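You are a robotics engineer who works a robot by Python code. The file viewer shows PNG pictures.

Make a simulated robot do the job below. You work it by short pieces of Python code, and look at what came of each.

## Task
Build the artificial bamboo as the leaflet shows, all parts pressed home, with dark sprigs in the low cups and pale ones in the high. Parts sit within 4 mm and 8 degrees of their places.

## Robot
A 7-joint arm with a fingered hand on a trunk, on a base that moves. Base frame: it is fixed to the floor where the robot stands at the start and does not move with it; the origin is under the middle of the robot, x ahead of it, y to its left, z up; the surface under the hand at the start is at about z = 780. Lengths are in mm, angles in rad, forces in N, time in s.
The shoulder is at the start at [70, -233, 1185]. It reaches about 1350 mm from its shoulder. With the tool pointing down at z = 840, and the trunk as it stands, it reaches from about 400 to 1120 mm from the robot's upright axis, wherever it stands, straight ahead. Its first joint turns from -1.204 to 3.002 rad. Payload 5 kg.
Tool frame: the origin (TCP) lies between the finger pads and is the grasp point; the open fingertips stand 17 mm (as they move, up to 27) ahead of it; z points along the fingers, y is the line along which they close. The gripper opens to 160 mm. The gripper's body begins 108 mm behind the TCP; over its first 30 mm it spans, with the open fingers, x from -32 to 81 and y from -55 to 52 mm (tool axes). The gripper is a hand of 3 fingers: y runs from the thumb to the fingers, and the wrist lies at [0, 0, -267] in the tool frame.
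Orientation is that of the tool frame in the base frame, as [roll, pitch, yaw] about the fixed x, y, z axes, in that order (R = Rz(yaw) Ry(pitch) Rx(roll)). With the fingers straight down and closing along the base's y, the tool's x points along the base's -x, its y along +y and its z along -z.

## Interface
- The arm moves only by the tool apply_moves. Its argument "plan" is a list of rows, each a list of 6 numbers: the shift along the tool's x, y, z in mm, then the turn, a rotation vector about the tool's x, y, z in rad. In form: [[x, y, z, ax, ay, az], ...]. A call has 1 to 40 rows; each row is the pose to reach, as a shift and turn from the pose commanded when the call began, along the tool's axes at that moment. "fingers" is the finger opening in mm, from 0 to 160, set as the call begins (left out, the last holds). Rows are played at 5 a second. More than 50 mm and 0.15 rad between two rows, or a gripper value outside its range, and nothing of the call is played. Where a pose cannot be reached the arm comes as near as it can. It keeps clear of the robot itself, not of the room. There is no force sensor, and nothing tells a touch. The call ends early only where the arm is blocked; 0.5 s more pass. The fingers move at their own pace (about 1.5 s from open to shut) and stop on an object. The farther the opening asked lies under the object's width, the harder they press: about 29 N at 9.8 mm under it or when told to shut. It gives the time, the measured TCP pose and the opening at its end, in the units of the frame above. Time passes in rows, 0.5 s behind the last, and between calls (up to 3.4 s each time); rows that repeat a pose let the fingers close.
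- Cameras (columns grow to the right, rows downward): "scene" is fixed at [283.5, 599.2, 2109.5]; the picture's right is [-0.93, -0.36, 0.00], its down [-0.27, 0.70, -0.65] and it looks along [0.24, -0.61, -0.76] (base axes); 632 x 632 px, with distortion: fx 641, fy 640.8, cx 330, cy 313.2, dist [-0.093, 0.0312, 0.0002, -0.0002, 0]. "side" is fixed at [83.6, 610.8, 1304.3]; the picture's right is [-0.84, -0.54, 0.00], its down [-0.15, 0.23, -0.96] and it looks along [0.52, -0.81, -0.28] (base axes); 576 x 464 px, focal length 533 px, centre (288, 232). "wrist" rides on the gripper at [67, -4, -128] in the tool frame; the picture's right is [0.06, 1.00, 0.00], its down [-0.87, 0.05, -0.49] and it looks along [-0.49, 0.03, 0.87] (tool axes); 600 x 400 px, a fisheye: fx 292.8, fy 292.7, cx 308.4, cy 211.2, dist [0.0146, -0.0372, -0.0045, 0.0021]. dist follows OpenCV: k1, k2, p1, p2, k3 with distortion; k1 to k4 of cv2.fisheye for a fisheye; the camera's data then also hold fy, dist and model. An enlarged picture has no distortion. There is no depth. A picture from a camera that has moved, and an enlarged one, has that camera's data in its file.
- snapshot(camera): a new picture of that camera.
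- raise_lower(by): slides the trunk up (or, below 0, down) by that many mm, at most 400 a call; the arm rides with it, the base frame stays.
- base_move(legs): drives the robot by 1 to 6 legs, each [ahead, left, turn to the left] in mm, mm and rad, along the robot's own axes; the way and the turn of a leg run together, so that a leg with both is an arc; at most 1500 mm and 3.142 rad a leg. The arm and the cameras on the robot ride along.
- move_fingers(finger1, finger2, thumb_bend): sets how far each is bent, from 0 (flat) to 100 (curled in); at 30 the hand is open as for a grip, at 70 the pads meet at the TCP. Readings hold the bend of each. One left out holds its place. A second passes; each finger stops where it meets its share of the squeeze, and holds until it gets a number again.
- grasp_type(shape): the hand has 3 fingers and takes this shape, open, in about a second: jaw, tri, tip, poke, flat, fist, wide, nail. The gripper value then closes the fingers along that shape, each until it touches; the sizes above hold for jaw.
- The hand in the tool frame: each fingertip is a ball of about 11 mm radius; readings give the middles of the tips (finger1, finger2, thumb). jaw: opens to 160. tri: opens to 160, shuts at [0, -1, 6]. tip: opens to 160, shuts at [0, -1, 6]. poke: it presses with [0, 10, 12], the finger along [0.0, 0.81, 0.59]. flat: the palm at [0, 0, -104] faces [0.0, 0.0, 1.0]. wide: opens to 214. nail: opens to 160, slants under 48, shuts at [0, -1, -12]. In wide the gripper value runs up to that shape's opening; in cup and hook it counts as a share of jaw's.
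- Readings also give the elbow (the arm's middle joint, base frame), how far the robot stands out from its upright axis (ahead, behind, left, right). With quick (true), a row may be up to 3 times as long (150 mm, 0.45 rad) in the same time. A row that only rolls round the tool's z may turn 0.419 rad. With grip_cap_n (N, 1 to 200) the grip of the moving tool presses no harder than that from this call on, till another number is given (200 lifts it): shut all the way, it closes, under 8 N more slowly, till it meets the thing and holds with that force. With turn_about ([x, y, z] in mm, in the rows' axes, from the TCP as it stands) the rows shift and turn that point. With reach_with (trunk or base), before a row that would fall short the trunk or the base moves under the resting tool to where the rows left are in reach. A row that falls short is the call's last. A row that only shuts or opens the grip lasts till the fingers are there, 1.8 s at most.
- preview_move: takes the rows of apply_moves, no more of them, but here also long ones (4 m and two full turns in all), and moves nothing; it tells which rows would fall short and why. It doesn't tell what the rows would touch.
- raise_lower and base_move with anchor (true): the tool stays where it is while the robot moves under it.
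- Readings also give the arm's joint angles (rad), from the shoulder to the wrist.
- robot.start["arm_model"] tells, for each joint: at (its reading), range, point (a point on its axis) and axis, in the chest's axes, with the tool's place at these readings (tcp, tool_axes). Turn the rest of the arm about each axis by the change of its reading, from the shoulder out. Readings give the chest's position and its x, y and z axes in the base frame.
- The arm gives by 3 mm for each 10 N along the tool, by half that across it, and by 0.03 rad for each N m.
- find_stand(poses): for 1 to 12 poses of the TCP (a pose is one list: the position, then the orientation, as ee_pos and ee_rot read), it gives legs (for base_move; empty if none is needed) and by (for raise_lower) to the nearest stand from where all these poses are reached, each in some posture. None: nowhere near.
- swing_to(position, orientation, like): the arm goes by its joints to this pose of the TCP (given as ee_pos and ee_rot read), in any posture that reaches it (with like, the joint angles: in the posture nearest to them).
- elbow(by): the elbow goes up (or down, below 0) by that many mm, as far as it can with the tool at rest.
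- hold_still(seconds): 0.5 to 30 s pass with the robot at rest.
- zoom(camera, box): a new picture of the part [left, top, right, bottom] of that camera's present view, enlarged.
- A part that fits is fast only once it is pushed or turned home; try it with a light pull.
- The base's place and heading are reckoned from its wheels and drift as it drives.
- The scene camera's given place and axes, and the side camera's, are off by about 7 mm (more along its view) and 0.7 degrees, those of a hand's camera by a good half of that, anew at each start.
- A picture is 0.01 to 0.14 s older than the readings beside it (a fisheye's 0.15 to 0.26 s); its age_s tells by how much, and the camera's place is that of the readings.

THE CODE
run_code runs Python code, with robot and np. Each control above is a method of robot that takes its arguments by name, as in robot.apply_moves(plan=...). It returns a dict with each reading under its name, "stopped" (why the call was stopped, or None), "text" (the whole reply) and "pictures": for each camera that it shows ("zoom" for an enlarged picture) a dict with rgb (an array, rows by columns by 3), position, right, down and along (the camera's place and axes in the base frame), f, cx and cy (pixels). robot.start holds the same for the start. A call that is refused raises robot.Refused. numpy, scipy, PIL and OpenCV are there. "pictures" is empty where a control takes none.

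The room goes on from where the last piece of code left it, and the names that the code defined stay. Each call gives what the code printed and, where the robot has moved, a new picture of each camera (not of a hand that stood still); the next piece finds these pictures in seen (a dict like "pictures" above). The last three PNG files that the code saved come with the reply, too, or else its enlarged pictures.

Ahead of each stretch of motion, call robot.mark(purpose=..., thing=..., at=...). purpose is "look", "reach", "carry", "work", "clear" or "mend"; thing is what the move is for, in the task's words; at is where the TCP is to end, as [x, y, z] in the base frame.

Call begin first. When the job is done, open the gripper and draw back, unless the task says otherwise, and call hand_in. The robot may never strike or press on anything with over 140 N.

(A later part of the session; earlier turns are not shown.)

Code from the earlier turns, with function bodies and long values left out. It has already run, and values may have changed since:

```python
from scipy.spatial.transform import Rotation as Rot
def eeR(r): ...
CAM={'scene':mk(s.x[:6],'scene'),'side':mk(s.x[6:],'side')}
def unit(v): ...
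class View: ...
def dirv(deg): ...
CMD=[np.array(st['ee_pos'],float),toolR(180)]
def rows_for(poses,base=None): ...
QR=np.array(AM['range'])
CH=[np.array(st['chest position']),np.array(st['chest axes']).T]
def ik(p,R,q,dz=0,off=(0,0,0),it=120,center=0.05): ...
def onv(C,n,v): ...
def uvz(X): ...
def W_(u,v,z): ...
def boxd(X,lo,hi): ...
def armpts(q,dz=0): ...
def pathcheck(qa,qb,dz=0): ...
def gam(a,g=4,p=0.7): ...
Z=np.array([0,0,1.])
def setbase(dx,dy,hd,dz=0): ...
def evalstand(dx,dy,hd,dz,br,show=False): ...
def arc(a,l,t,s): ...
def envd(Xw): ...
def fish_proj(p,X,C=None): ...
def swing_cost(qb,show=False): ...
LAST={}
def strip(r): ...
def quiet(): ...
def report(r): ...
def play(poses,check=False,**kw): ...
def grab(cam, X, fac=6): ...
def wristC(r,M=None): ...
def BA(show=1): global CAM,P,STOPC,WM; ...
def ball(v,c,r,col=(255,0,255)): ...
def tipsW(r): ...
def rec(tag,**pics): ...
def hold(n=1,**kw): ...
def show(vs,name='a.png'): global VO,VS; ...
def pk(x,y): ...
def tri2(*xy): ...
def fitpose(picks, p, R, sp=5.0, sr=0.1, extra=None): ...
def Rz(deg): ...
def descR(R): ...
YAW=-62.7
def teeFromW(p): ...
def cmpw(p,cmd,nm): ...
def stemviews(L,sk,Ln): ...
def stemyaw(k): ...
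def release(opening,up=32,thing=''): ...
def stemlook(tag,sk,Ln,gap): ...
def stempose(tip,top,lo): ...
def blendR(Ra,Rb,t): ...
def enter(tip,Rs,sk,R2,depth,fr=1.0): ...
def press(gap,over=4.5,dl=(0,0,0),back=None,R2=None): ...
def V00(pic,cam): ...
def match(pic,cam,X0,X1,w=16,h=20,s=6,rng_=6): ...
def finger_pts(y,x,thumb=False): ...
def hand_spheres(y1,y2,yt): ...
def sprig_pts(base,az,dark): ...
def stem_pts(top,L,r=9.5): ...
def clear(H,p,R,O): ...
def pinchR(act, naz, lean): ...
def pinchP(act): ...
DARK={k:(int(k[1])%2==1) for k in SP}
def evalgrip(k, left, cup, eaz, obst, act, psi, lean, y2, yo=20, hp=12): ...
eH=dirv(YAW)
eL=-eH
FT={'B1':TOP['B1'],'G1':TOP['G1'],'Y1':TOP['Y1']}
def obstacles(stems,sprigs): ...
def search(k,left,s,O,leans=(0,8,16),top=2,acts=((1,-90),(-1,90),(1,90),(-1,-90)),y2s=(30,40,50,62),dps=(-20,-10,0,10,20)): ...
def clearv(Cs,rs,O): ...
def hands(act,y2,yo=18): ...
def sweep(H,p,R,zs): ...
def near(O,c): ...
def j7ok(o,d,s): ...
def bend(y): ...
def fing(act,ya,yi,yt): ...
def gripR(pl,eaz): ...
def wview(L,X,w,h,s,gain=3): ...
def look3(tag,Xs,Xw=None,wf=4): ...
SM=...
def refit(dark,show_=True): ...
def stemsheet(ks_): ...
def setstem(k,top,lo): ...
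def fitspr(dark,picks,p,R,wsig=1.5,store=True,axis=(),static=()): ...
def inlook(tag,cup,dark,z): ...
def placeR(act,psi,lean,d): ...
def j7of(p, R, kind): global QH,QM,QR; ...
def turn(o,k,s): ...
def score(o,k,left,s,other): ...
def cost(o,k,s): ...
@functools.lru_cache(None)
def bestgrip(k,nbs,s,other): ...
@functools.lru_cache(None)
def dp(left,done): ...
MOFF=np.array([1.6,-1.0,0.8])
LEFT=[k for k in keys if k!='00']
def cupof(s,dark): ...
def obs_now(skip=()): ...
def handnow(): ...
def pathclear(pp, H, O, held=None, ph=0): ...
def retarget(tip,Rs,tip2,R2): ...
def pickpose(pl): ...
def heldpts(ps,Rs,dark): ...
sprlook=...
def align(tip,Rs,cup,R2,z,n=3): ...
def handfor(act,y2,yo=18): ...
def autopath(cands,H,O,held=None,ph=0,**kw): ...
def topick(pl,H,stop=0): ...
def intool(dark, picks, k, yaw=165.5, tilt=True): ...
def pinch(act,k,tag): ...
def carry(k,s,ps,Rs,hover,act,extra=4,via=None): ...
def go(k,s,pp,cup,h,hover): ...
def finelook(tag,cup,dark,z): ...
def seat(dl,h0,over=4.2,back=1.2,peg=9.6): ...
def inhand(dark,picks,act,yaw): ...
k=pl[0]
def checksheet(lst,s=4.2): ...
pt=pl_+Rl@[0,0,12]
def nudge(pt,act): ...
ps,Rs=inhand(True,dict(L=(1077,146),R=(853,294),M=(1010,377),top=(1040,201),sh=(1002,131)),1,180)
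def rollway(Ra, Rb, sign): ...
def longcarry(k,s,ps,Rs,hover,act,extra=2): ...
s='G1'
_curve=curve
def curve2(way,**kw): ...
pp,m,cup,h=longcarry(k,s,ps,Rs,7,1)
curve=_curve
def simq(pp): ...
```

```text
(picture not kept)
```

```python
def smooth(t,a=0.22):
    t=np.clip(t,0,1);v=1/(1-a)
    return np.where(t<a,v*t*t/(2*a),np.where(t>1-a,1-v*(1-t)**2/(2*a),v*(t-a/2)))
def rolled(pos,Ra,Rb,sign,i0,i1,upright):
    f,ang=rollway(Ra,Rb,sign);out=[]
    for i,p in enumerate(pos):
        t=float(smooth((i-i0)/(i1-i0)));R=f(t);w=np.cross(R[:,2],-Z);tl=np.arccos(-R[2,2])
        if np.linalg.norm(w)>1e-6: R=Rot.from_rotvec(unit(w)*tl*upright*np.sin(np.pi*t)**1.5).as_matrix()@R
        out.append((p,R))
    return out
def longcarry(k,s,ps,Rs,hover,act,extra=2,dz=0):
    d=DARK[k];cup=cupof(s,d);Rs=Rs@Rz(extra*act);tip=ps+Rs@SM[d]['tip'];e=dirv(YAW+180*d)
    h,Rh=retarget(tip,Rs,cup+Z*hover,Rz(YAW+180*d));held=heldpts(ps,Rs,d);H=handnow();O=obs_now([k])
    c=CMD[0].copy();R=CMD[1];cu=uvz(c);hu=uvz(h);zc=max(1075,h[2]+75)+dz
    way=[c+Z*20,W_(cu[0]-10,cu[1]-95,930),W_(max(cu[0]-70,335),640,1010+dz/2),W_(280,615,zc),W_(150,610,zc),W_(hu[0]+5,hu[1]-30,max(h[2]+70,zc-50)),h+Z*28+e*16,h+Z*13,h]
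    pos=[p for p,_ in curve([(w,R) for w in way],rad=[0,50,60,60,60,35,12,7],v0=3,vend=3,vmax=27,acc=9)]
    pp=rolled(pos,R,Rh,-1,5,len(pos)-6,0.75);m=pathclear(pp,H,O,held,4)
    print('max turn',max(np.linalg.norm(Rot.from_matrix(a[1].T@b[1]).as_rotvec()) for a,b in zip(pp,pp[1:])).round(2));simq(pp)
    return pp,m,cup,h
pp,m,cup,h=longcarry(k,s,ps,Rs,7,1)
pv=robot.preview_move(plan=rows_for(pp));print(pv['text'][:300])
if m>3 and 'row' not in str(pv.get('would fall short','')):
    robot.mark(purpose='carry',thing='dark sprig',at=[float(x) for x in h-Z*17])
    r=play(pp,quick=True);print(r['fingertips']);LEFT.remove(k);L=sprlook('hov23',cup,True,7)
else: quiet()
```

```text
rows 35 hand 7.5 at 34 env 22 at 0 held 14.2 at 32
max turn 0.29
sim end q [ 2.04  0.01 -2.26  2.2  -1.44 -0.2  -2.76] min margin 0.0 arm clearance 53
would fall short: row 20, 21, 22, 23, 24, 25, 26, 27, 28, 29, 30, 31, 32, 33, 34, 35 (row 20: joint 5, 7 at its end (1 is at the shoulder); short by 9.0 mm and 1.71 rad; another posture of the arm reaches the last pose; with reach_with the robot looks for a place from which the rows are in reach)
fi
at 148 s; pictures: scene, wrist, side, q.png
```

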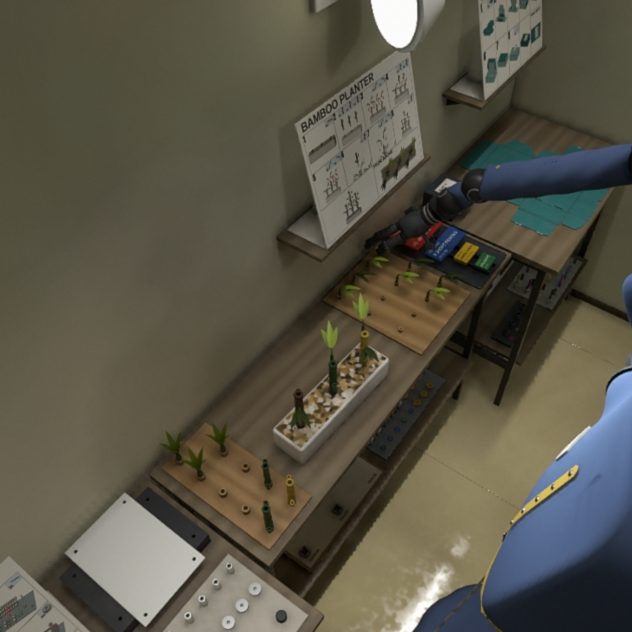

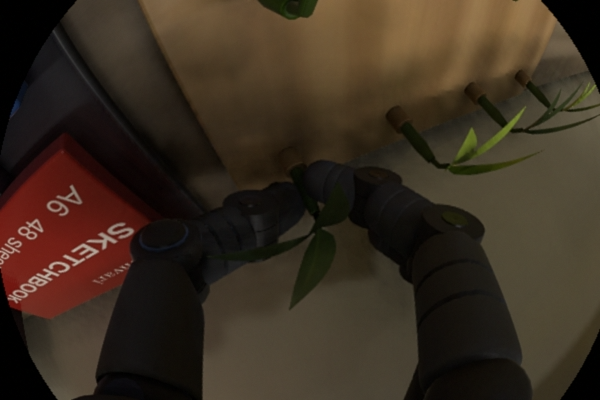

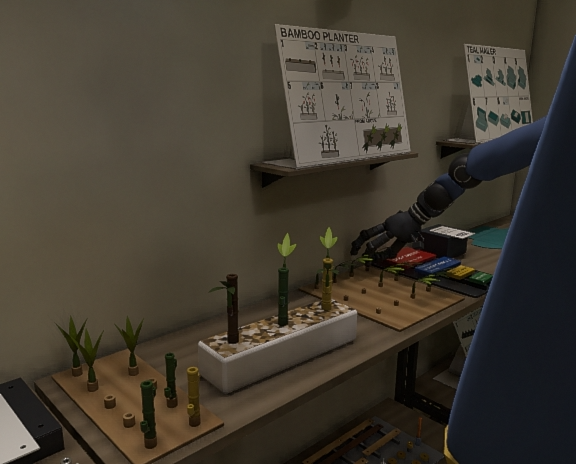

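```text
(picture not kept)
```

```python
import inspect
d=DARK[k];cup=cupof(s,d);Rs_=Rs@Rz(2);tip=ps+Rs_@SM[d]['tip']
h,Rh=retarget(tip,Rs_,cup+Z*7,Rz(YAW+180*d))
print(h,uvz(h),Rh)
dz=LAST['r']['chest position'][2]-CH[0][2]
rng=np.random.default_rng(0);sols=[]
for i in range(400):
    q0=rng.uniform(QR[:,0],QR[:,1]);q,e,m_,pts=ik(h,Rh,q0,dz,it=60,center=0)
    if e<1: 
        S,r_,_,_=armpts(q,dz);sols.append(np.r_[q,m_,(envd(S)-r_)[:15].min(),pts[3]])
sols=np.array(sols);sols=sols[np.lexsort((sols[:,10],np.sign(sols[:,2])))]
np.set_printoptions(linewidth=200,suppress=True,precision=2)
print(sols[::max(1,len(sols)//60)])
print(robot.start['arm_model'])
pp,m,cup,h=longcarry(k,s,ps,Rs,7,1)
q=np.array(LAST['r']['joint angles'])
for i,(p,R) in enumerate(pp):
    q,e,m_,pts=ik(p,R,q,dz,it=6,center=0);print(i,uvz(p).round(),q,round(e,1))
```

```text
[ 579.62 -167.06  955.46] [ 13.46 603.06 955.46] [[ 0.22  0.91  0.34]
 [ 0.83  0.   -0.56]
 [-0.51  0.4  -0.76]]
[[   2.02    0.02   -2.24    2.2    -1.47   -0.2    -2.76    0.    145.4   489.74 -265.78 1528.53]
 [   2.02    0.02   -2.24    2.2    -1.47   -0.2    -2.76    0.    145.4   489.74 -265.78 1528.53]
 [   2.02    0.02   -2.24    2.2    -1.47   -0.2    -2.76    0.    145.4   489.74 -265.78 1528.53]
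 [   2.02    0.02   -2.24    2.2    -1.47   -0.2    -2.76    0.    145.4   489.74 -265.78 1528.53]
 [   2.02    0.02   -2.24    2.2    -1.47   -0.2    -2.76    0.    145.4   489.74 -265.78 1528.53]
 [   2.02    0.02   -2.24    2.2    -1.47   -0.2    -2.76    0.    145.4   489.74 -265.78 1528.53]
 [   2.02    0.02   -2.24    2.2    -1.47   -0.2    -2.76    0.    145.4   489.74 -265.78 1528.53]
 [   2.02    0.02   -2.24    2.2    -1.47   -0.2    -2.76    0.    145.4   489.74 -265.78 1528.53]
 [   2.02    0.02   -2.24    2.2    -1.47   -0.2    -2.76    0.    145.4   489.74 -265.78 1528.53]
 [   2.02    0.02   -2.24    2.2    -1.47   -0.2    -2.76    0.    145.4   489.74 -265.78 1528.53]
 [   2.02    0.02   -2.24    2.2    -1.47   -0.2    -2.76    0.    145.4   489.74 -265.78 1528.53]
 [   2.1    -0.05   -2.33    2.21   -1.34   -0.17   -2.75    0.13  176.67  479.96 -225.89 1564.88]
 [   2.26   -0.22   -2.51    2.22   -1.04   -0.11   -2.71    0.06  281.26  449.01 -121.16 1625.23]
 [   2.28   -0.25   -2.53    2.22   -1.     -0.11   -2.7     0.03  299.02  443.49 -104.39 1631.27]
 [   2.3    -0.28   -2.55    2.22   -0.96   -0.1    -2.7     0.01  315.25  438.35  -89.13 1636.02]
 [   2.31   -0.29   -2.57    2.22   -0.93   -0.1    -2.69    0.    319.63  435.42  -80.58 1638.37]
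 [   2.31   -0.29   -2.57    2.22   -0.93   -0.1    -2.69    0.    319.64  435.41  -80.56 1638.38]
 [   2.31   -0.29   -2.57    2.22   -0.93   -0.1    -2.69    0.    319.64  435.41  -80.55 1638.38]
 [   2.31   -0.29   -2.57    2.22   -0.93   -0.1    -2.69    0.    319.65  435.4   -80.53 1638.38]
 [   2.31   -0.29   -2.57    2.22   -0.93   -0.1    -2.69    0.    319.69  435.38  -80.47 1638.4 ]
 [   2.31   -0.29   -2.57    2.22   -0.93   -0.1    -2.69    0.    319.7   435.37  -80.45 1638.41]
 [   2.31   -0.29   -2.57    2.22   -0.93   -0.1    -2.69    0.    319.74  435.35  -80.38 1638.42]
 [   2.31   -0.29   -2.57    2.22   -0.93   -0.1    -2.69    0.    319.78  435.33  -80.31 1638.44]]
{'at': [0.22148, 2.15164, -0.22427, 2.09649, -1.29538, 0.4955, 0.46373], 'range': [[-1.15192, 2.96706], [-0.40143, 2.56563], [-2.56563, 2.56563], [0.03491, 2.51327], [-1.46608, 1.46608], [-2.00713, 2.00713], [-3.00197, 3.00197]], 'point': [[68.0, -138.3, 1.5], [68.0, -226.2, 2.0], [47.5, -366.6, 93.0], [37.1, -698.6, 306.6], [441.7, -595.5, 222.8], [462.0, -636.4, 140.4], [462.1, -637.0, 85.4]], 'axis': [[0.0, -1.0, 0.0059], [-0.9752, -0.0013, -0.2214], [-0.1215, -0.8328, 0.54], [0.0365, 0.5399, 0.8409], [0.3927, -0.7815, 0.4848], [0.8943, 0.4476, -0.0028], [0.0023, -0.0108, -0.9999]], 'slides': [False, False, False, False, False, False, False], 'tcp': [462.6, -639.3, -126.3], 'tool_axes': [[-1.0, -0.0003, -0.0022], [-0.0003, 0.9999, -0.0108], [0.0023, -0.0108, -0.9999]]}
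rows 35 hand 7.5 at 34 env 22 at 0 held 14.2 at 32
max turn 0.29
sim end q [ 2.04  0.01 -2.26  2.2  -1.44 -0.2  -2.76] min margin 0.0 arm clearance 53
0 [532. 820. 830.] [ 1.67  1.25 -2.17  1.52 -0.33  0.16  0.63] 0.0
1 [532. 819. 843.] [ 1.69  1.27 -2.17  1.53 -0.35  0.16  0.63] 0.0
2 [531. 807. 854.] [ 1.71  1.29 -2.17  1.57 -0.38  0.14  0.62] 0.0
3 [529. 789. 871.] [ 1.75  1.34 -2.17  1.62 -0.42  0.13  0.61] 0.0
4 [527. 769. 889.] [ 1.79  1.38 -2.16  1.68 -0.47  0.11  0.6 ] 0.0
5 [525. 750. 907.] [ 1.82  1.43 -2.15  1.73 -0.52  0.09  0.6 ] 0.0
6 [519. 731. 925.] [ 1.86  1.47 -2.13  1.79 -0.57  0.07  0.57] 0.0
7 [511. 712. 942.] [ 1.9   1.51 -2.12  1.85 -0.64  0.03  0.5 ] 0.0
8 [500. 694. 959.] [ 1.93  1.53 -2.1   1.91 -0.72 -0.01  0.39] 0.0
9 [488. 677. 976.] [ 1.97  1.54 -2.07  1.97 -0.83 -0.06  0.26] 0.0
10 [474. 661. 991.] [ 2.    1.51 -2.05  2.01 -0.96 -0.09  0.1 ] 0.0
11 [ 455.  648. 1006.] [ 2.04  1.46 -2.03  2.05 -1.1  -0.1  -0.08] 0.0
12 [ 434.  639. 1018.] [ 2.06  1.39 -2.02  2.07 -1.21 -0.09 -0.26] 0.0
13 [ 410.  633. 1029.] [ 2.08  1.31 -2.02  2.08 -1.29 -0.05 -0.44] 0.0
14 [ 385.  629. 1038.] [ 2.09  1.24 -2.02  2.08 -1.35 -0.   -0.64] 0.0
15 [ 360.  626. 1047.] [ 2.1   1.17 -2.02  2.08 -1.38  0.04 -0.85] 0.0
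16 [ 335.  623. 1055.] [ 2.11  1.12 -2.02  2.09 -1.4   0.08 -1.07] 0.0
17 [ 310.  619. 1063.] [ 2.12  1.07 -2.02  2.11 -1.41  0.1  -1.28] 0.0
18 [ 283.  617. 1069.] [ 2.13  1.02 -2.02  2.14 -1.41  0.1  -1.48] 0.0
19 [ 257.  615. 1073.] [ 2.14  0.98 -2.01  2.18 -1.4   0.08 -1.68] 0.0
20 [ 231.  613. 1075.] [ 2.14  0.92 -2.01  2.22 -1.4   0.04 -1.86] 0.0
21 [ 204.  612. 1075.] [ 2.14  0.85 -2.02  2.26 -1.4  -0.02 -2.03] 0.0
22 [ 177.  610. 1073.] [ 2.14  0.76 -2.02  2.3  -1.42 -0.08 -2.18] 0.0
23 [ 151.  607. 1070.] [ 2.13  0.65 -2.04  2.34 -1.46 -0.14 -2.32] 0.0
24 [ 125.  602. 1064.] [ 2.15  0.5  -2.09  2.36 -1.47 -0.17 -2.44] 3.2
25 [ 100.  596. 1056.] [ 2.17  0.36 -2.14  2.36 -1.47 -0.17 -2.54] 2.7
26 [  76.  589. 1047.] [ 2.17  0.24 -2.17  2.35 -1.47 -0.15 -2.63] 1.5
27 [  52.  582. 1038.] [ 2.17  0.14 -2.18  2.33 -1.47 -0.13 -2.69] 0.8
28 [  30.  577. 1029.] [ 2.16  0.07 -2.18  2.31 -1.47 -0.1  -2.73] 0.4
29 [  15.  579. 1014.] [ 2.13  0.03 -2.19  2.28 -1.47 -0.11 -2.74] 0.0
30 [  7. 586. 996.] [ 2.1   0.01 -2.2   2.25 -1.46 -0.13 -2.74] 0.0
31 [  4. 594. 982.] [ 2.08  0.01 -2.22  2.23 -1.46 -0.15 -2.75] 0.0
32 [ 11. 601. 971.] [ 2.06  0.01 -2.24  2.21 -1.45 -0.17 -2.76] 0.0
33 [ 13. 603. 961.] [ 2.04  0.01 -2.25  2.2  -1.44 -0.19 -2.76] 0.0
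34 [ 13. 603. 955.] [ 2.04  0.01 -2.26  2.2  -1.44 -0.2  -2.76] 0.0
at 148 s; pictures: none, as the robot has not moved
```

```python
rows=np.array(rows_for(pp));print(np.c_[np.arange(len(rows)),rows[:,3:],np.linalg.norm(rows[:,3:],axis=1)])
def unwrap_rows(rows):
    rows=np.array(rows,float);prev=np.zeros(3)
    for i in range(len(rows)):
        v=rows[i,3:];a=np.linalg.norm(v)
        if a>1e-6:
            c=[v*(a+2*np.pi*n)/a for n in(-1,0,1)];v=min(c,key=lambda x:np.linalg.norm(x-prev))
        rows[i,3:]=v;prev=v
    return [[float(x) for x in r] for r in rows]
for nme,rr in(('plain',rows.tolist()),('first19',rows[:19].tolist()),('unwrapped',unwrap_rows(rows))):
    try:
        pv=robot.preview_move(plan=rr);print(nme,pv['text'])
    except Exception as e: print(nme,'ERR',e)
```

```text
[[ 0.    0.    0.    0.    0.  ]
 [ 1.    0.    0.    0.    0.  ]
 [ 2.    0.    0.    0.    0.  ]
 [ 3.    0.    0.    0.    0.  ]
 [ 4.    0.    0.    0.    0.  ]
 [ 5.    0.    0.    0.    0.  ]
 [ 6.    0.    0.   -0.03  0.03]
 [ 7.    0.02  0.   -0.11  0.11]
 [ 8.    0.05  0.02 -0.24  0.25]
 [ 9.    0.09  0.06 -0.43  0.45]
 [10.    0.13  0.13 -0.67  0.7 ]
 [11.    0.16  0.24 -0.95  0.99]
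 [12.    0.15  0.36 -1.22  1.28]
 [13.    0.1   0.48 -1.48  1.56]
 [14.    0.02  0.59 -1.73  1.83]
 [15.   -0.09  0.67 -1.99  2.1 ]
 [16.   -0.21  0.72 -2.24  2.36]
 [17.   -0.33  0.74 -2.49  2.62]
 [18.   -0.45  0.75 -2.75  2.89]
 [19.    0.54 -0.75  2.98  3.12]
 [20.    0.53 -0.65  2.72  2.84]
 [21.    0.5  -0.58  2.44  2.56]
 [22.    0.47 -0.54  2.16  2.27]
 [23.    0.46 -0.53  1.86  1.99]
 [24.    0.48 -0.53  1.56  1.72]
 [25.    0.51 -0.53  1.3   1.5 ]
 [26.    0.56 -0.53  1.1   1.34]
 [27.    0.59 -0.51  0.96  1.24]
 [28.    0.62 -0.5   0.88  1.19]
 [29.    0.63 -0.49  0.86  1.17]
 [30.    0.63 -0.49  0.86  1.17]
 [31.    0.63 -0.49  0.86  1.17]
 [32.    0.63 -0.49  0.86  1.17]
 [33.    0.63 -0.49  0.86  1.17]
 [34.    0.63 -0.49  0.86  1.17]]
plain would fall short: row 20, 21, 22, 23, 24, 25, 26, 27, 28, 29, 30, 31, 32, 33, 34, 35 (row 20: joint 5, 7 at its end (1 is at the shoulder); short by 9.0 mm and 1.71 rad; another posture of the arm reaches the last pose; with reach_with the robot looks for a place from which the rows are in reach)
fingertips at the last pose, as now bent (base frame): [[592.0, -157.0, 949.0], [621.0, -184.0, 976.0], [572.0, -170.0, 948.0]]
first19 every row is in reach
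fingertips at the last pose, as now bent (base frame): [[527.0, -449.0, 1068.0], [481.0, -452.0, 1057.0], [532.0, -426.0, 1065.0]]
unwrapped every row is in reach
fingertips at the last pose, as now bent (base frame): [[592.0, -157.0, 949.0], [621.0, -184.0, 976.0], [572.0, -170.0, 948.0]]
at 148 s; pictures: scene, wrist, side
```

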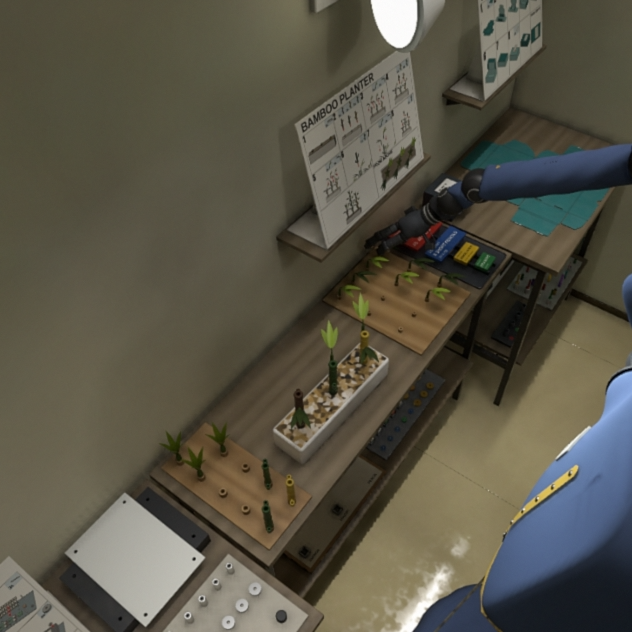

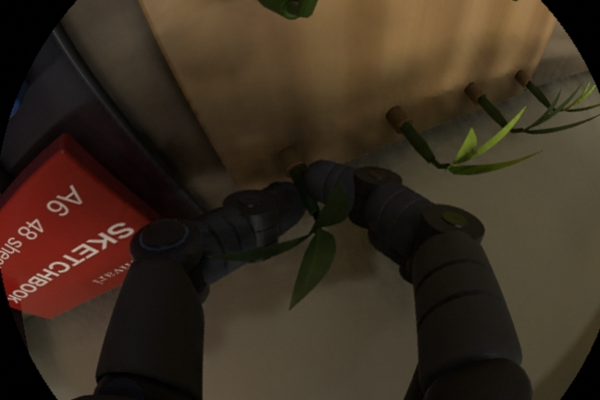

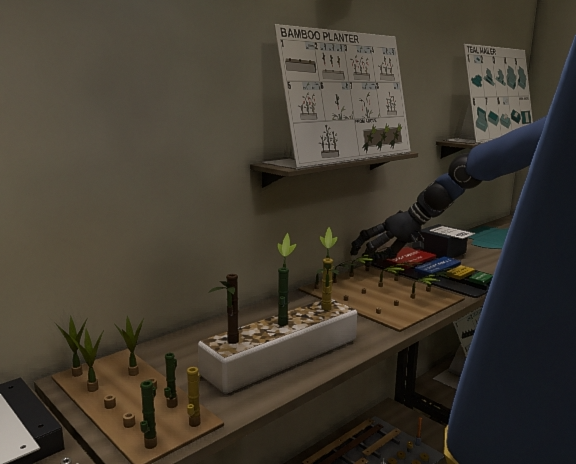

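```python
_rows_for0=rows_for
def rows_for(poses,base=None): return unwrap_rows(_rows_for0(poses,base))
rr=np.array(rows_for(pp));print(np.linalg.norm(np.diff(rr[:,3:],axis=0),axis=1).round(2))
robot.mark(purpose='carry',thing='dark sprig',at=[float(x) for x in h-Z*17])
r=play(pp,check=True,quick=True);print(r['fingertips'],r['joint angles']);LEFT.remove(k)
L=sprlook('hov'+k,cup,DARK[k],7)
```

```text
[0.   0.   0.   0.   0.   0.03 0.08 0.14 0.2  0.25 0.3  0.29 0.29 0.29 0.29 0.28 0.28 0.28 0.28 0.28 0.29 0.3  0.33 0.41 0.47 0.48 0.41 0.28 0.1  0.   0.   0.   0.   0.  ]
t 155.8 pos [579.1, -167.7, 956.2] -cmd [-0.5 -0.6  0.7] mrad [-2.  5.  3.] gap 9.5 q [ 2.15 -0.09 -2.37  2.22 -1.26 -0.15 -2.73] elbow [  68.  508. 1588.] chest z 1304.8 
[[14.9, 9.0, 3.2], [-14.8, 46.2, 7.4], [-0.1, -10.2, 4.0]] [2.149, -0.089, -2.374, 2.222, -1.265, -0.155, -2.731]
at 156 s; pictures: scene, wrist, side, a.png
```

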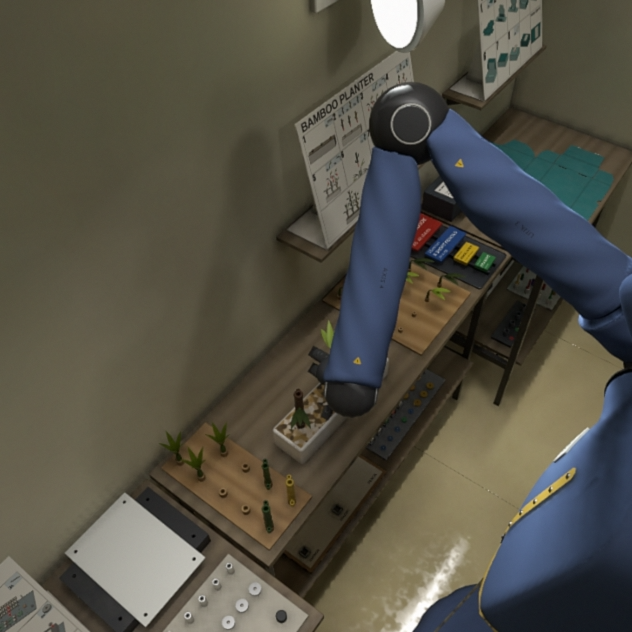

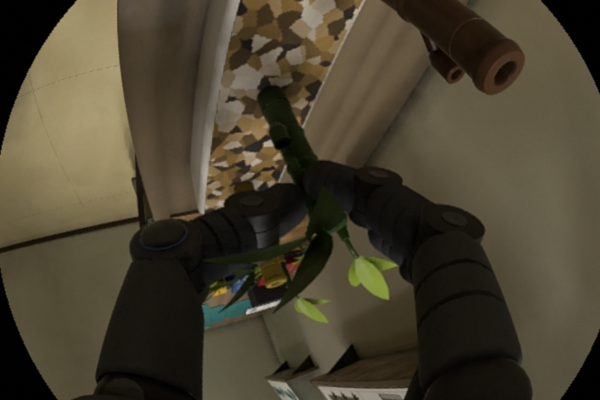

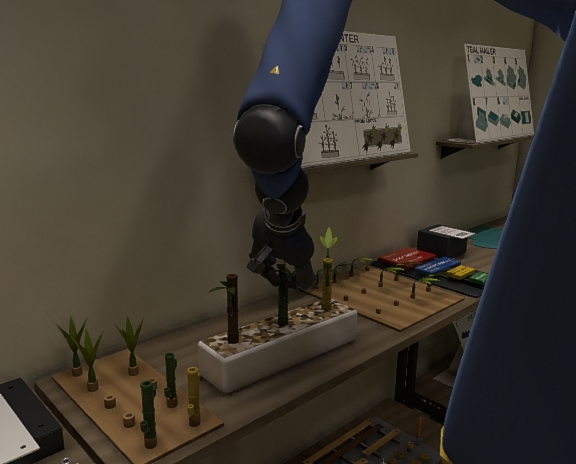

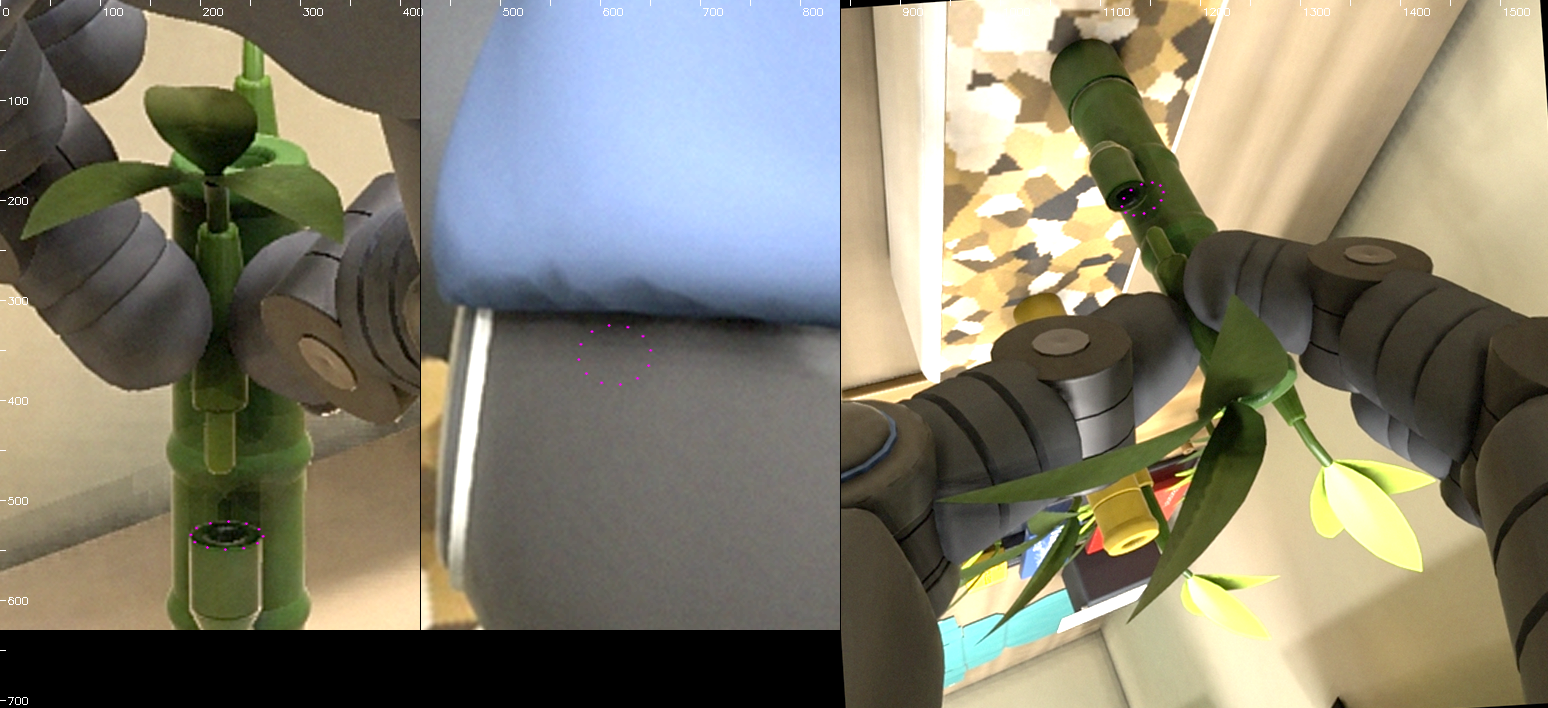

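```python
print(SM[1])
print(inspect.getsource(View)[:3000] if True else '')
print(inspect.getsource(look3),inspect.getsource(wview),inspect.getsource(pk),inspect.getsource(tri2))
```

```text
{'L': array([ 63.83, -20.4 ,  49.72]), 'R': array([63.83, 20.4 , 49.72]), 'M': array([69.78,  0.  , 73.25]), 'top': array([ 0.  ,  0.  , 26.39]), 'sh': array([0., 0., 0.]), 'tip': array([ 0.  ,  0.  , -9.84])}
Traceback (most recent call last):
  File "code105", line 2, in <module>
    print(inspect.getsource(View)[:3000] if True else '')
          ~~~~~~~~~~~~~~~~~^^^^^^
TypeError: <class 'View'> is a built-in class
at 156 s; pictures: none, as the robot has not moved
```

```python
print([a for a in dir(View) if not a.startswith('__')])
Rp_=Rz(YAW+180);pp_=cup+Z*7-SM[1]['tip']
Xw=cup+Z*49+eL*22
v=wview(L,Xw,118,118,6,2.6)
for nm,c in zip('LRM',[(255,0,0),(0,255,0),(0,0,255)]): v.dots(np.array([pp_+Rp_@SM[1][nm]]),c,4)
v.dots(np.array([pp_+Rp_@SM[1][nm] for nm in('tip','sh','top')]),(255,255,0),2)
v2=View(L['side'],CAM['side'],cup+Z*41+eL*22,56,84,7.5,gain=3)
for nm,c in zip('LRM',[(255,0,0),(0,255,0),(0,0,255)]): v2.dots(np.array([pp_+Rp_@SM[1][nm]]),c,3)
v3=wview(L,cup+Z*8,40,46,14,3.8)
show([v2,v,v3])
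```

```text
['circ', 'dots', 'n', 'proj', 'ticks']
at 156 s; pictures: a.png
```

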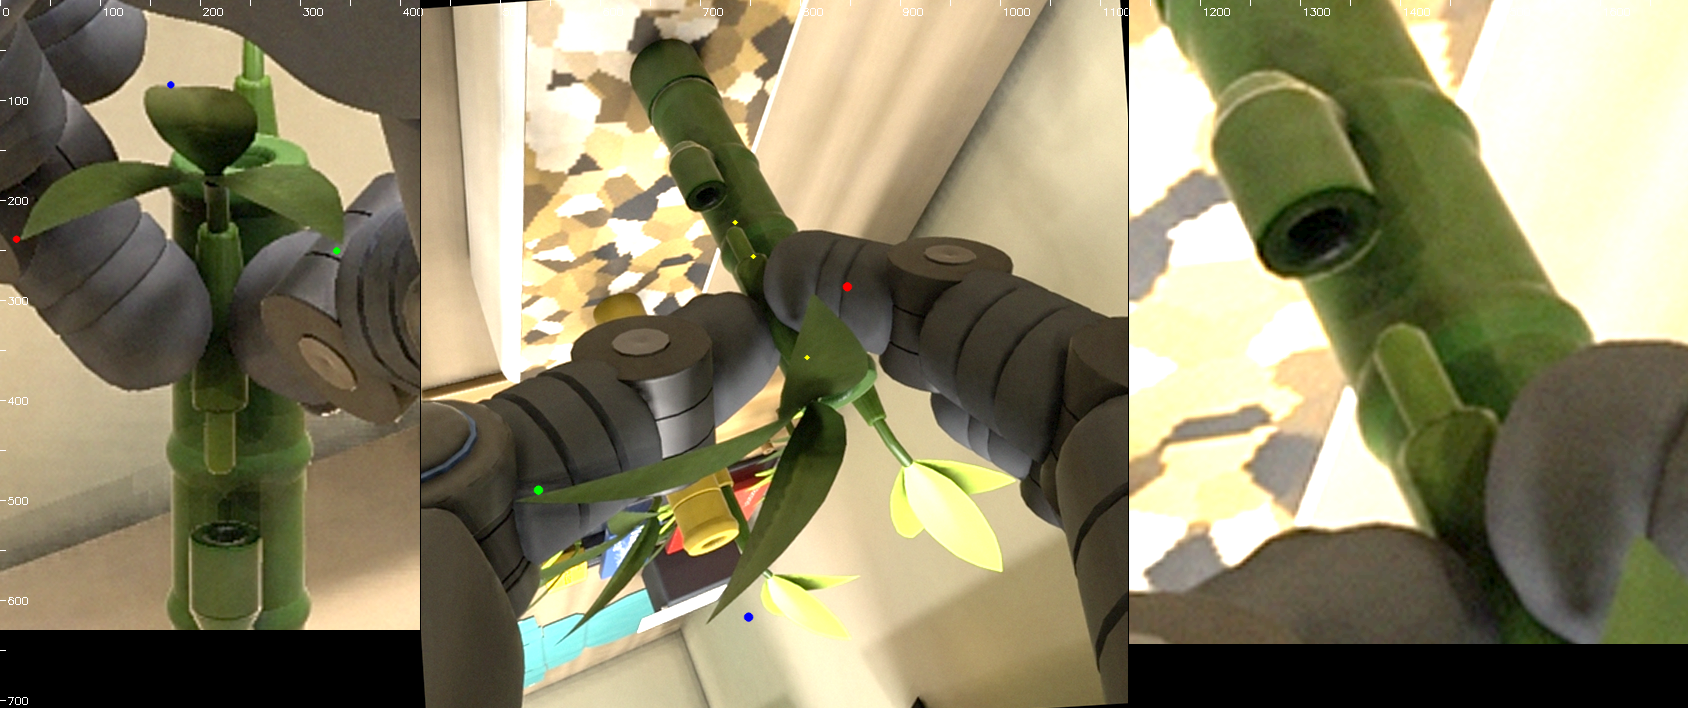

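```python
p2,R2=fitspr(1,dict(L=[(21,239),(814,294)],R=[(341,239),(520,501)],M=[(708,622)],tip=[(220,470),(1400,342)],sh=[(220,404)],top=[(219,226)]),pp_,Rp_,wsig=2.5,static=[(cup,(1319,231))])
tip=p2+R2@SM[1]['tip'];print(tip-cup)
print(tri2((226,535),(1319,231))-cup, tri2((220,470),(1400,342))-cup)
```

```text
res {'static9': [-0.0, 2.8]} wrist shift [ 4.  -1.5  0.3]
   tip [ 586.05 -167.84  927.99] +- [0.44 0.76 0.41] yaw 119.4 tilt (x,y) deg [0.1 1.6]
[ 2.99 -3.37  8.13]
   tri [ 578.21 -156.86  923.64] res mm [0.04, 0.04]
   tri [ 580.95 -160.11  931.9 ] res mm [0.44, 0.45]
[-4.85  7.61  3.77] [-2.11  4.36 12.03]
at 156 s; pictures: none, as the robot has not moved
```

```python
tip=cup+np.array([2.8,-3.3,8.2])
play(align(tip,R2,cup,Rz(YAW+180),2.8,3))
L=finelook('fine'+k,cup,1,2.8)
```

```text
t 157.4 pos [577.4, -165.4, 951.6] -cmd [ 0.6 -1.   1.6] mrad [-1.  3.  6.] gap 9.5 q [ 2.14 -0.08 -2.37  2.21 -1.26 -0.15 -2.71] elbow [  79.  508. 1583.] chest z 1304.8
at 157 s; pictures: scene, wrist, side, a.png
```

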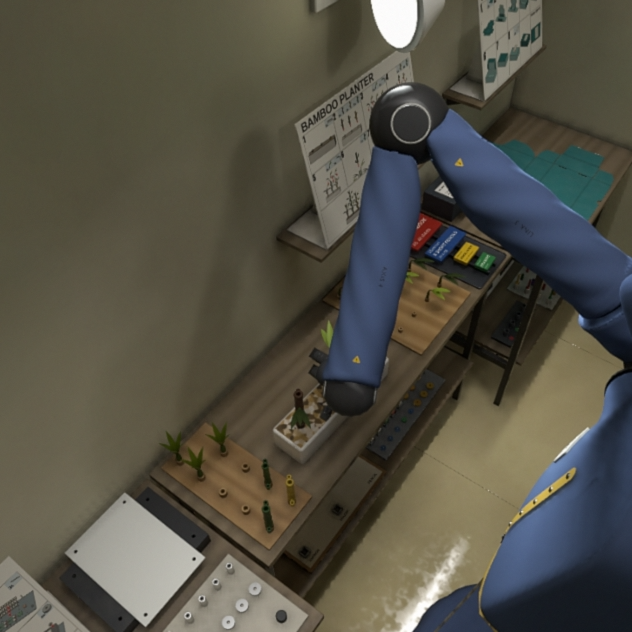

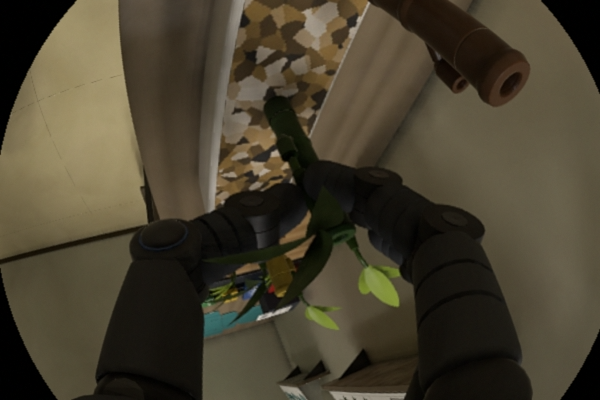

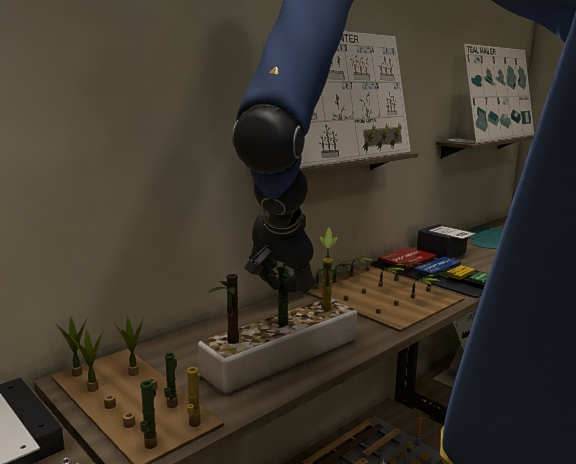

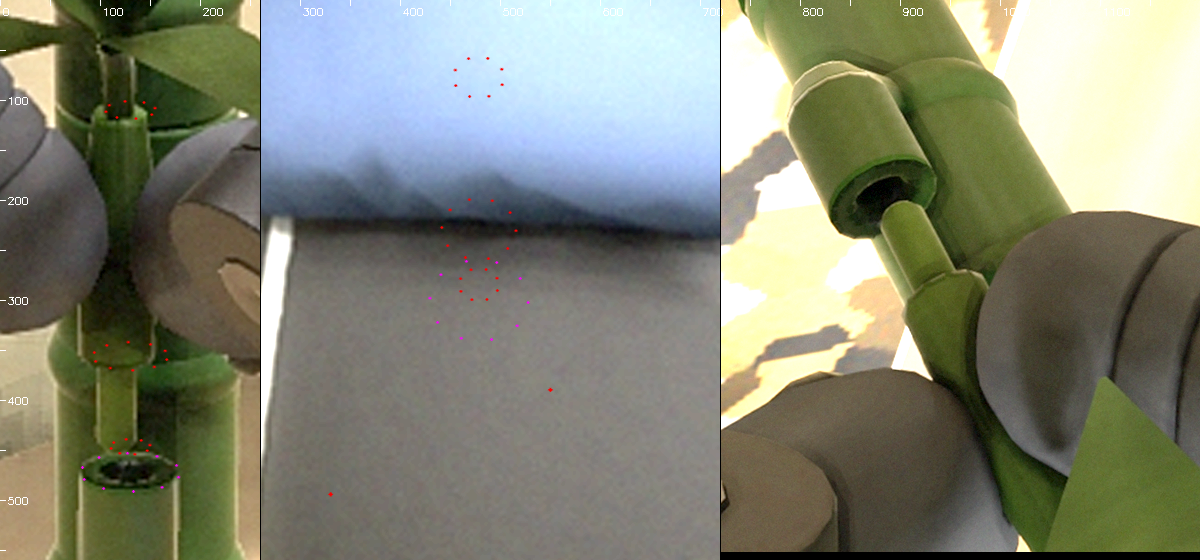

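```python
c_=tri2((129,471),(884,196));t_=tri2((116,443),(903,217));s_=tri2((115,353),(945,298));print(t_-c_,s_-c_)
```

```text
tri [ 579.83 -160.11  922.72] res mm [0.62, 0.64]
   tri [ 580.12 -158.4   926.46] res mm [0.83, 0.85]
   tri [ 579.48 -156.85  936.65] res mm [0.56, 0.56]
[0.29 1.71 3.75] [-0.35  3.26 13.94]
at 157 s; pictures: none, as the robot has not moved
```

```python
c=CMD[0].copy();R=CMD[1];dl=np.array([-0.7,-0.9,0])
play([(c+dl*0.85-Z*1.2,R),(c+dl-Z*3.2,R),(c+dl-Z*5.4,R)])
L=finelook('fine2'+k,cup,1,-2)
```

```text
t 158.4 pos [575.1, -165.3, 946.7] -cmd [-1.  -0.   2.1] mrad [-1. -1.  0.] gap 8.9 q [ 2.13 -0.08 -2.37  2.21 -1.26 -0.15 -2.69] elbow [  75.  514. 1578.] chest z 1304.2
at 158 s; pictures: scene, wrist, side, a.png
```

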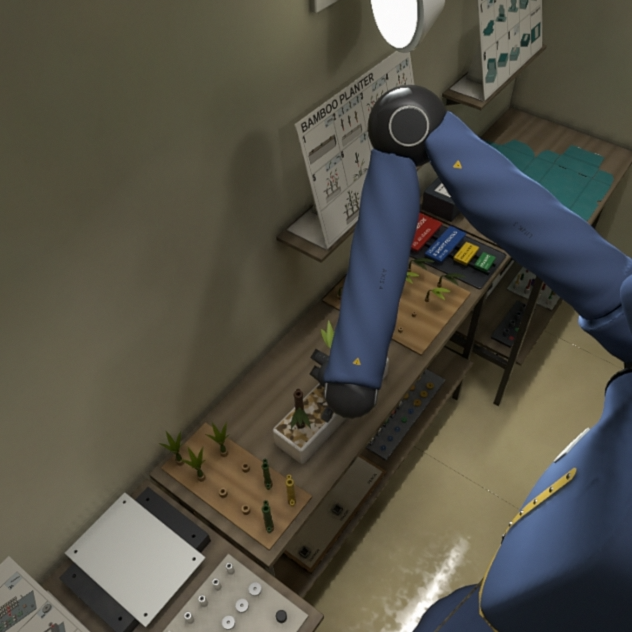

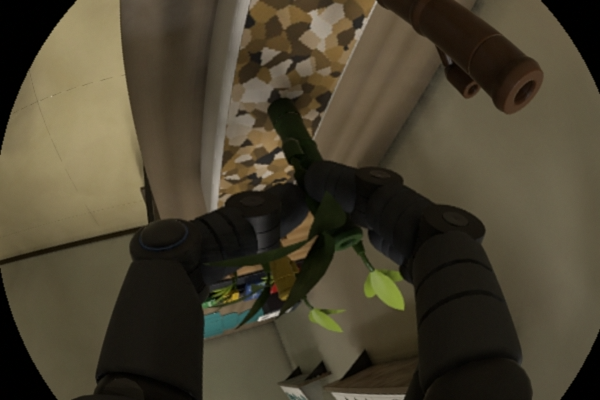

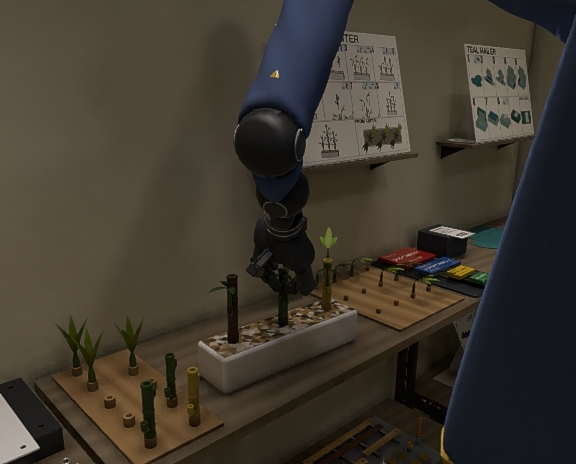

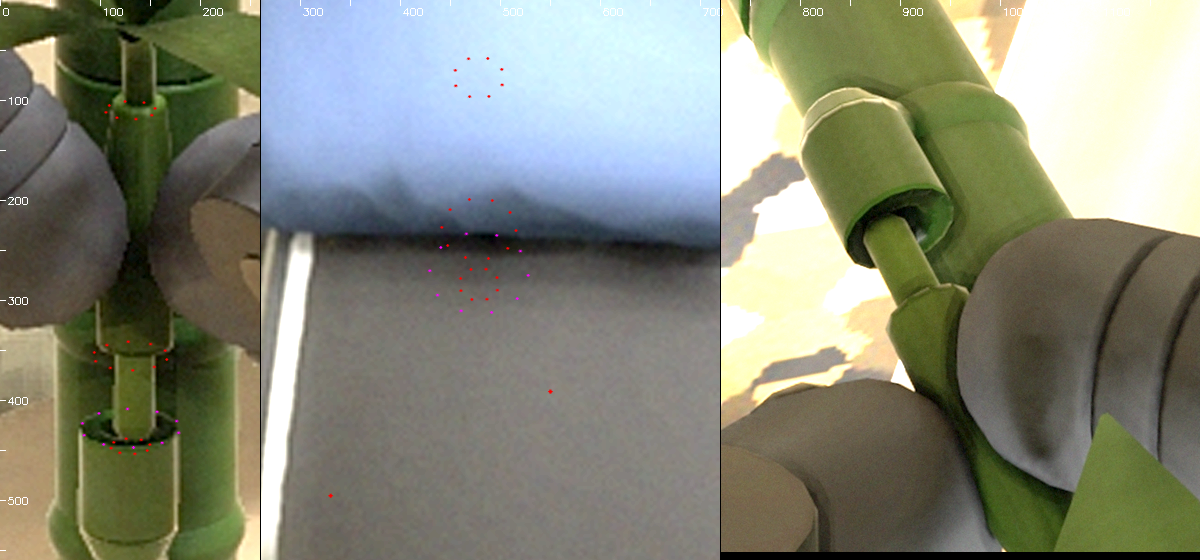

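```python
robot.mark(purpose='work',thing='dark sprig',at=[float(x) for x in CMD[0]-Z*9.5])
c=CMD[0].copy();R=CMD[1];dl=np.array([0.85,-0.65,0]);tot=9.2+4.2
P_=[(c+dl-Z*0.6,R)]+[(c+dl-Z*z,R) for z in np.linspace(2.4,tot,6)]
P_+=[P_[-1],(c+dl-Z*(tot-2.1),R),(c+dl-Z*(tot-5.4),R)]
r=play(P_);print(r['fingertips'])
L=finelook('seat'+k,cup,1,-9.84)
```

```text
t 160.8 pos [576.5, -165.9, 936.4] -cmd [-0.4  0.  -0.2] mrad [ 0. -1.  1.] gap 6.2 q [ 2.12 -0.09 -2.38  2.21 -1.25 -0.16 -2.69] elbow [  71.  516. 1570.] chest z 1304.7 
[[14.8, 7.4, 2.4], [-14.8, 46.2, 7.4], [-0.1, -8.4, 3.1]]
at 161 s; pictures: scene, wrist, side, a.png
```

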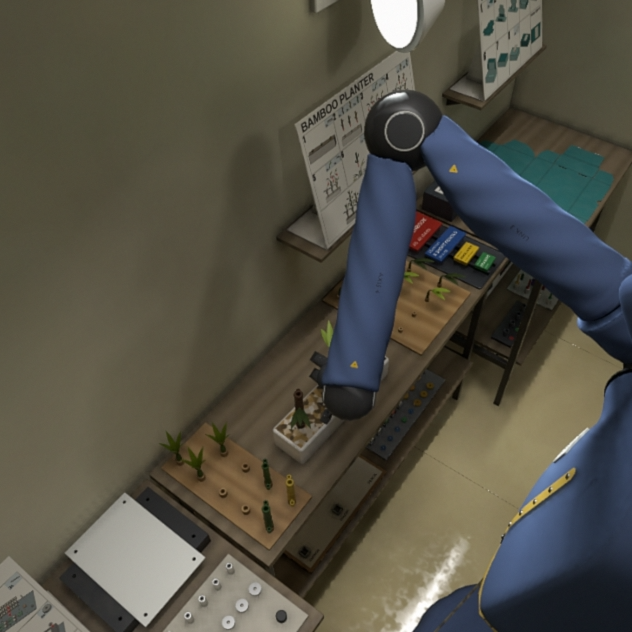

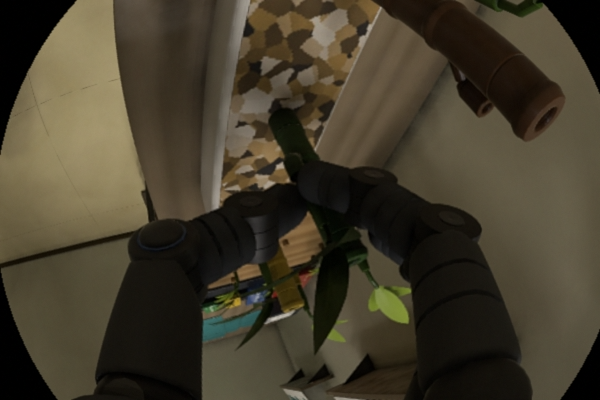

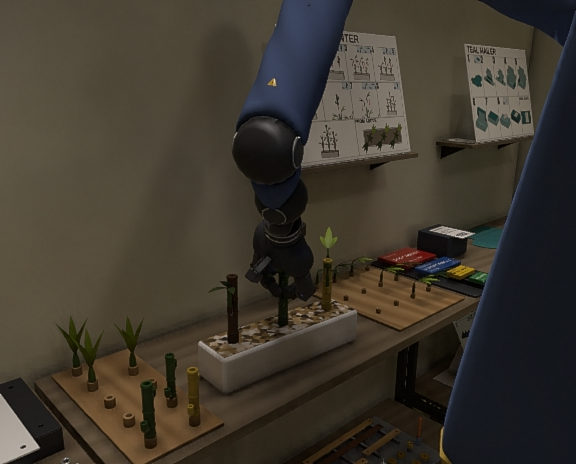

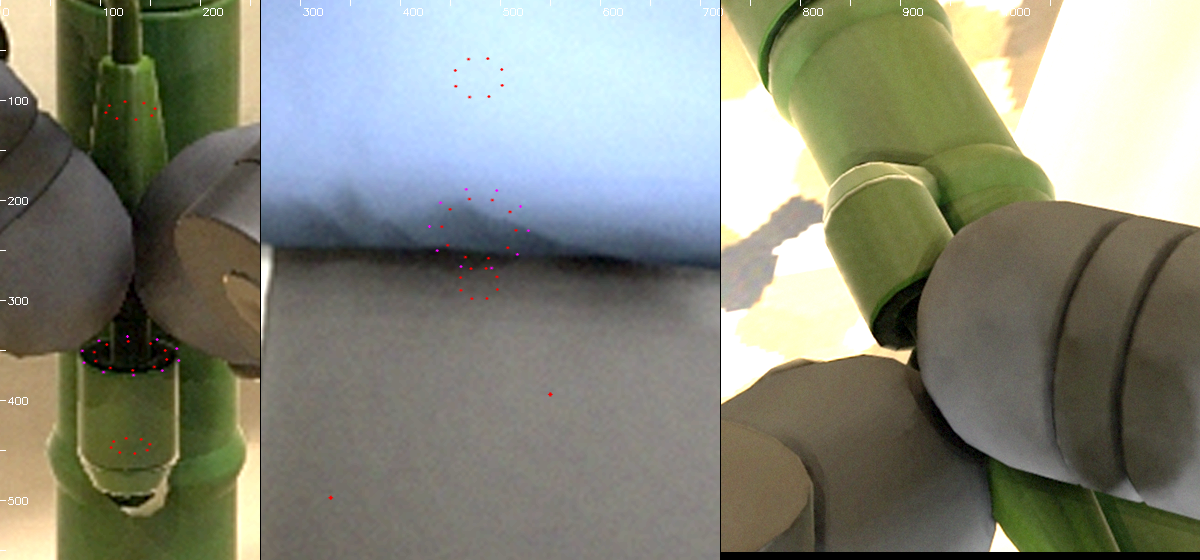

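```python
X=cup+Z*34+eL*10
L=look3('slip',X,X,2.0)
vs=[View(L['side'],CAM['side'],X,100,110,7,gain=3.5),wview(L,X+Z*8,130,130,6,3.5)]
show(vs)
```

```text
at 161 s; pictures: a.png
```

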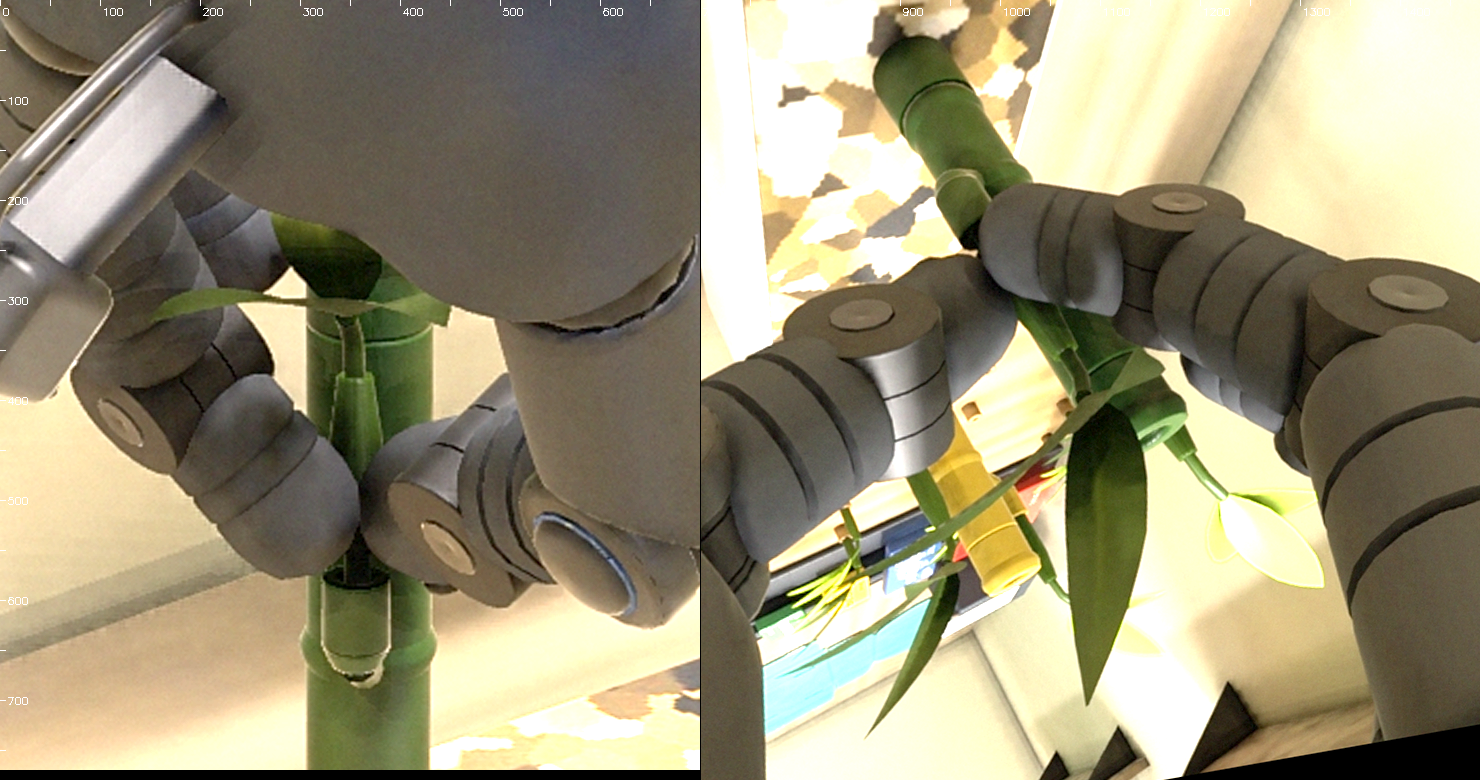

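```python
p3,R3=fitspr(1,dict(L=[(151,320)],R=[(447,326),(797,669)],M=[(1087,705)],top=[(354,376),(1065,352)]),cup+Z*5,Rot.from_rotvec(np.cross(Z,eH)*0.2).as_matrix()@Rz(YAW+180),wsig=2.5,static=[(cup-Z*10.5,(960,190)),(FT['G1'],(1160,428))],store=False)
print(p3-cup,p3+R3@SM[1]['tip']-cup)
for v in vs: v.dots(np.array([p3+R3@SM[1][nm] for nm in SM[1]]),(255,0,0),3).circ(cup,5).circ(FT['G1'],9)
show(vs)
r=LAST['r'];T=np.array(r['fingertips']);print(np.array(r['ee_pos'])+T@eeR(r).T+MOFF-cup)
```

```text
   res {'L0': [0.3, 38.0], 'R2': [0.6, -9.7], 'M3': [0.2, 2.3], 'top4': [-4.1, 0.1], 'top5': [-1.6, 1.2], 'static6': [1.5, -2.1]} wrist shift [ 1.8 -2.4  1.9]
   tip [ 570.29 -160.16  919.99] +- [1.07 1.17 0.71] yaw 123.5 tilt (x,y) deg [14.8  6.2]
[-10.22   5.38   9.57] [-12.76   4.31   0.12]
[[  6.31   8.34  11.28]
 [ 35.85 -20.7   37.58]
 [-11.65  -3.87  11.57]]
at 161 s; pictures: a.png
```

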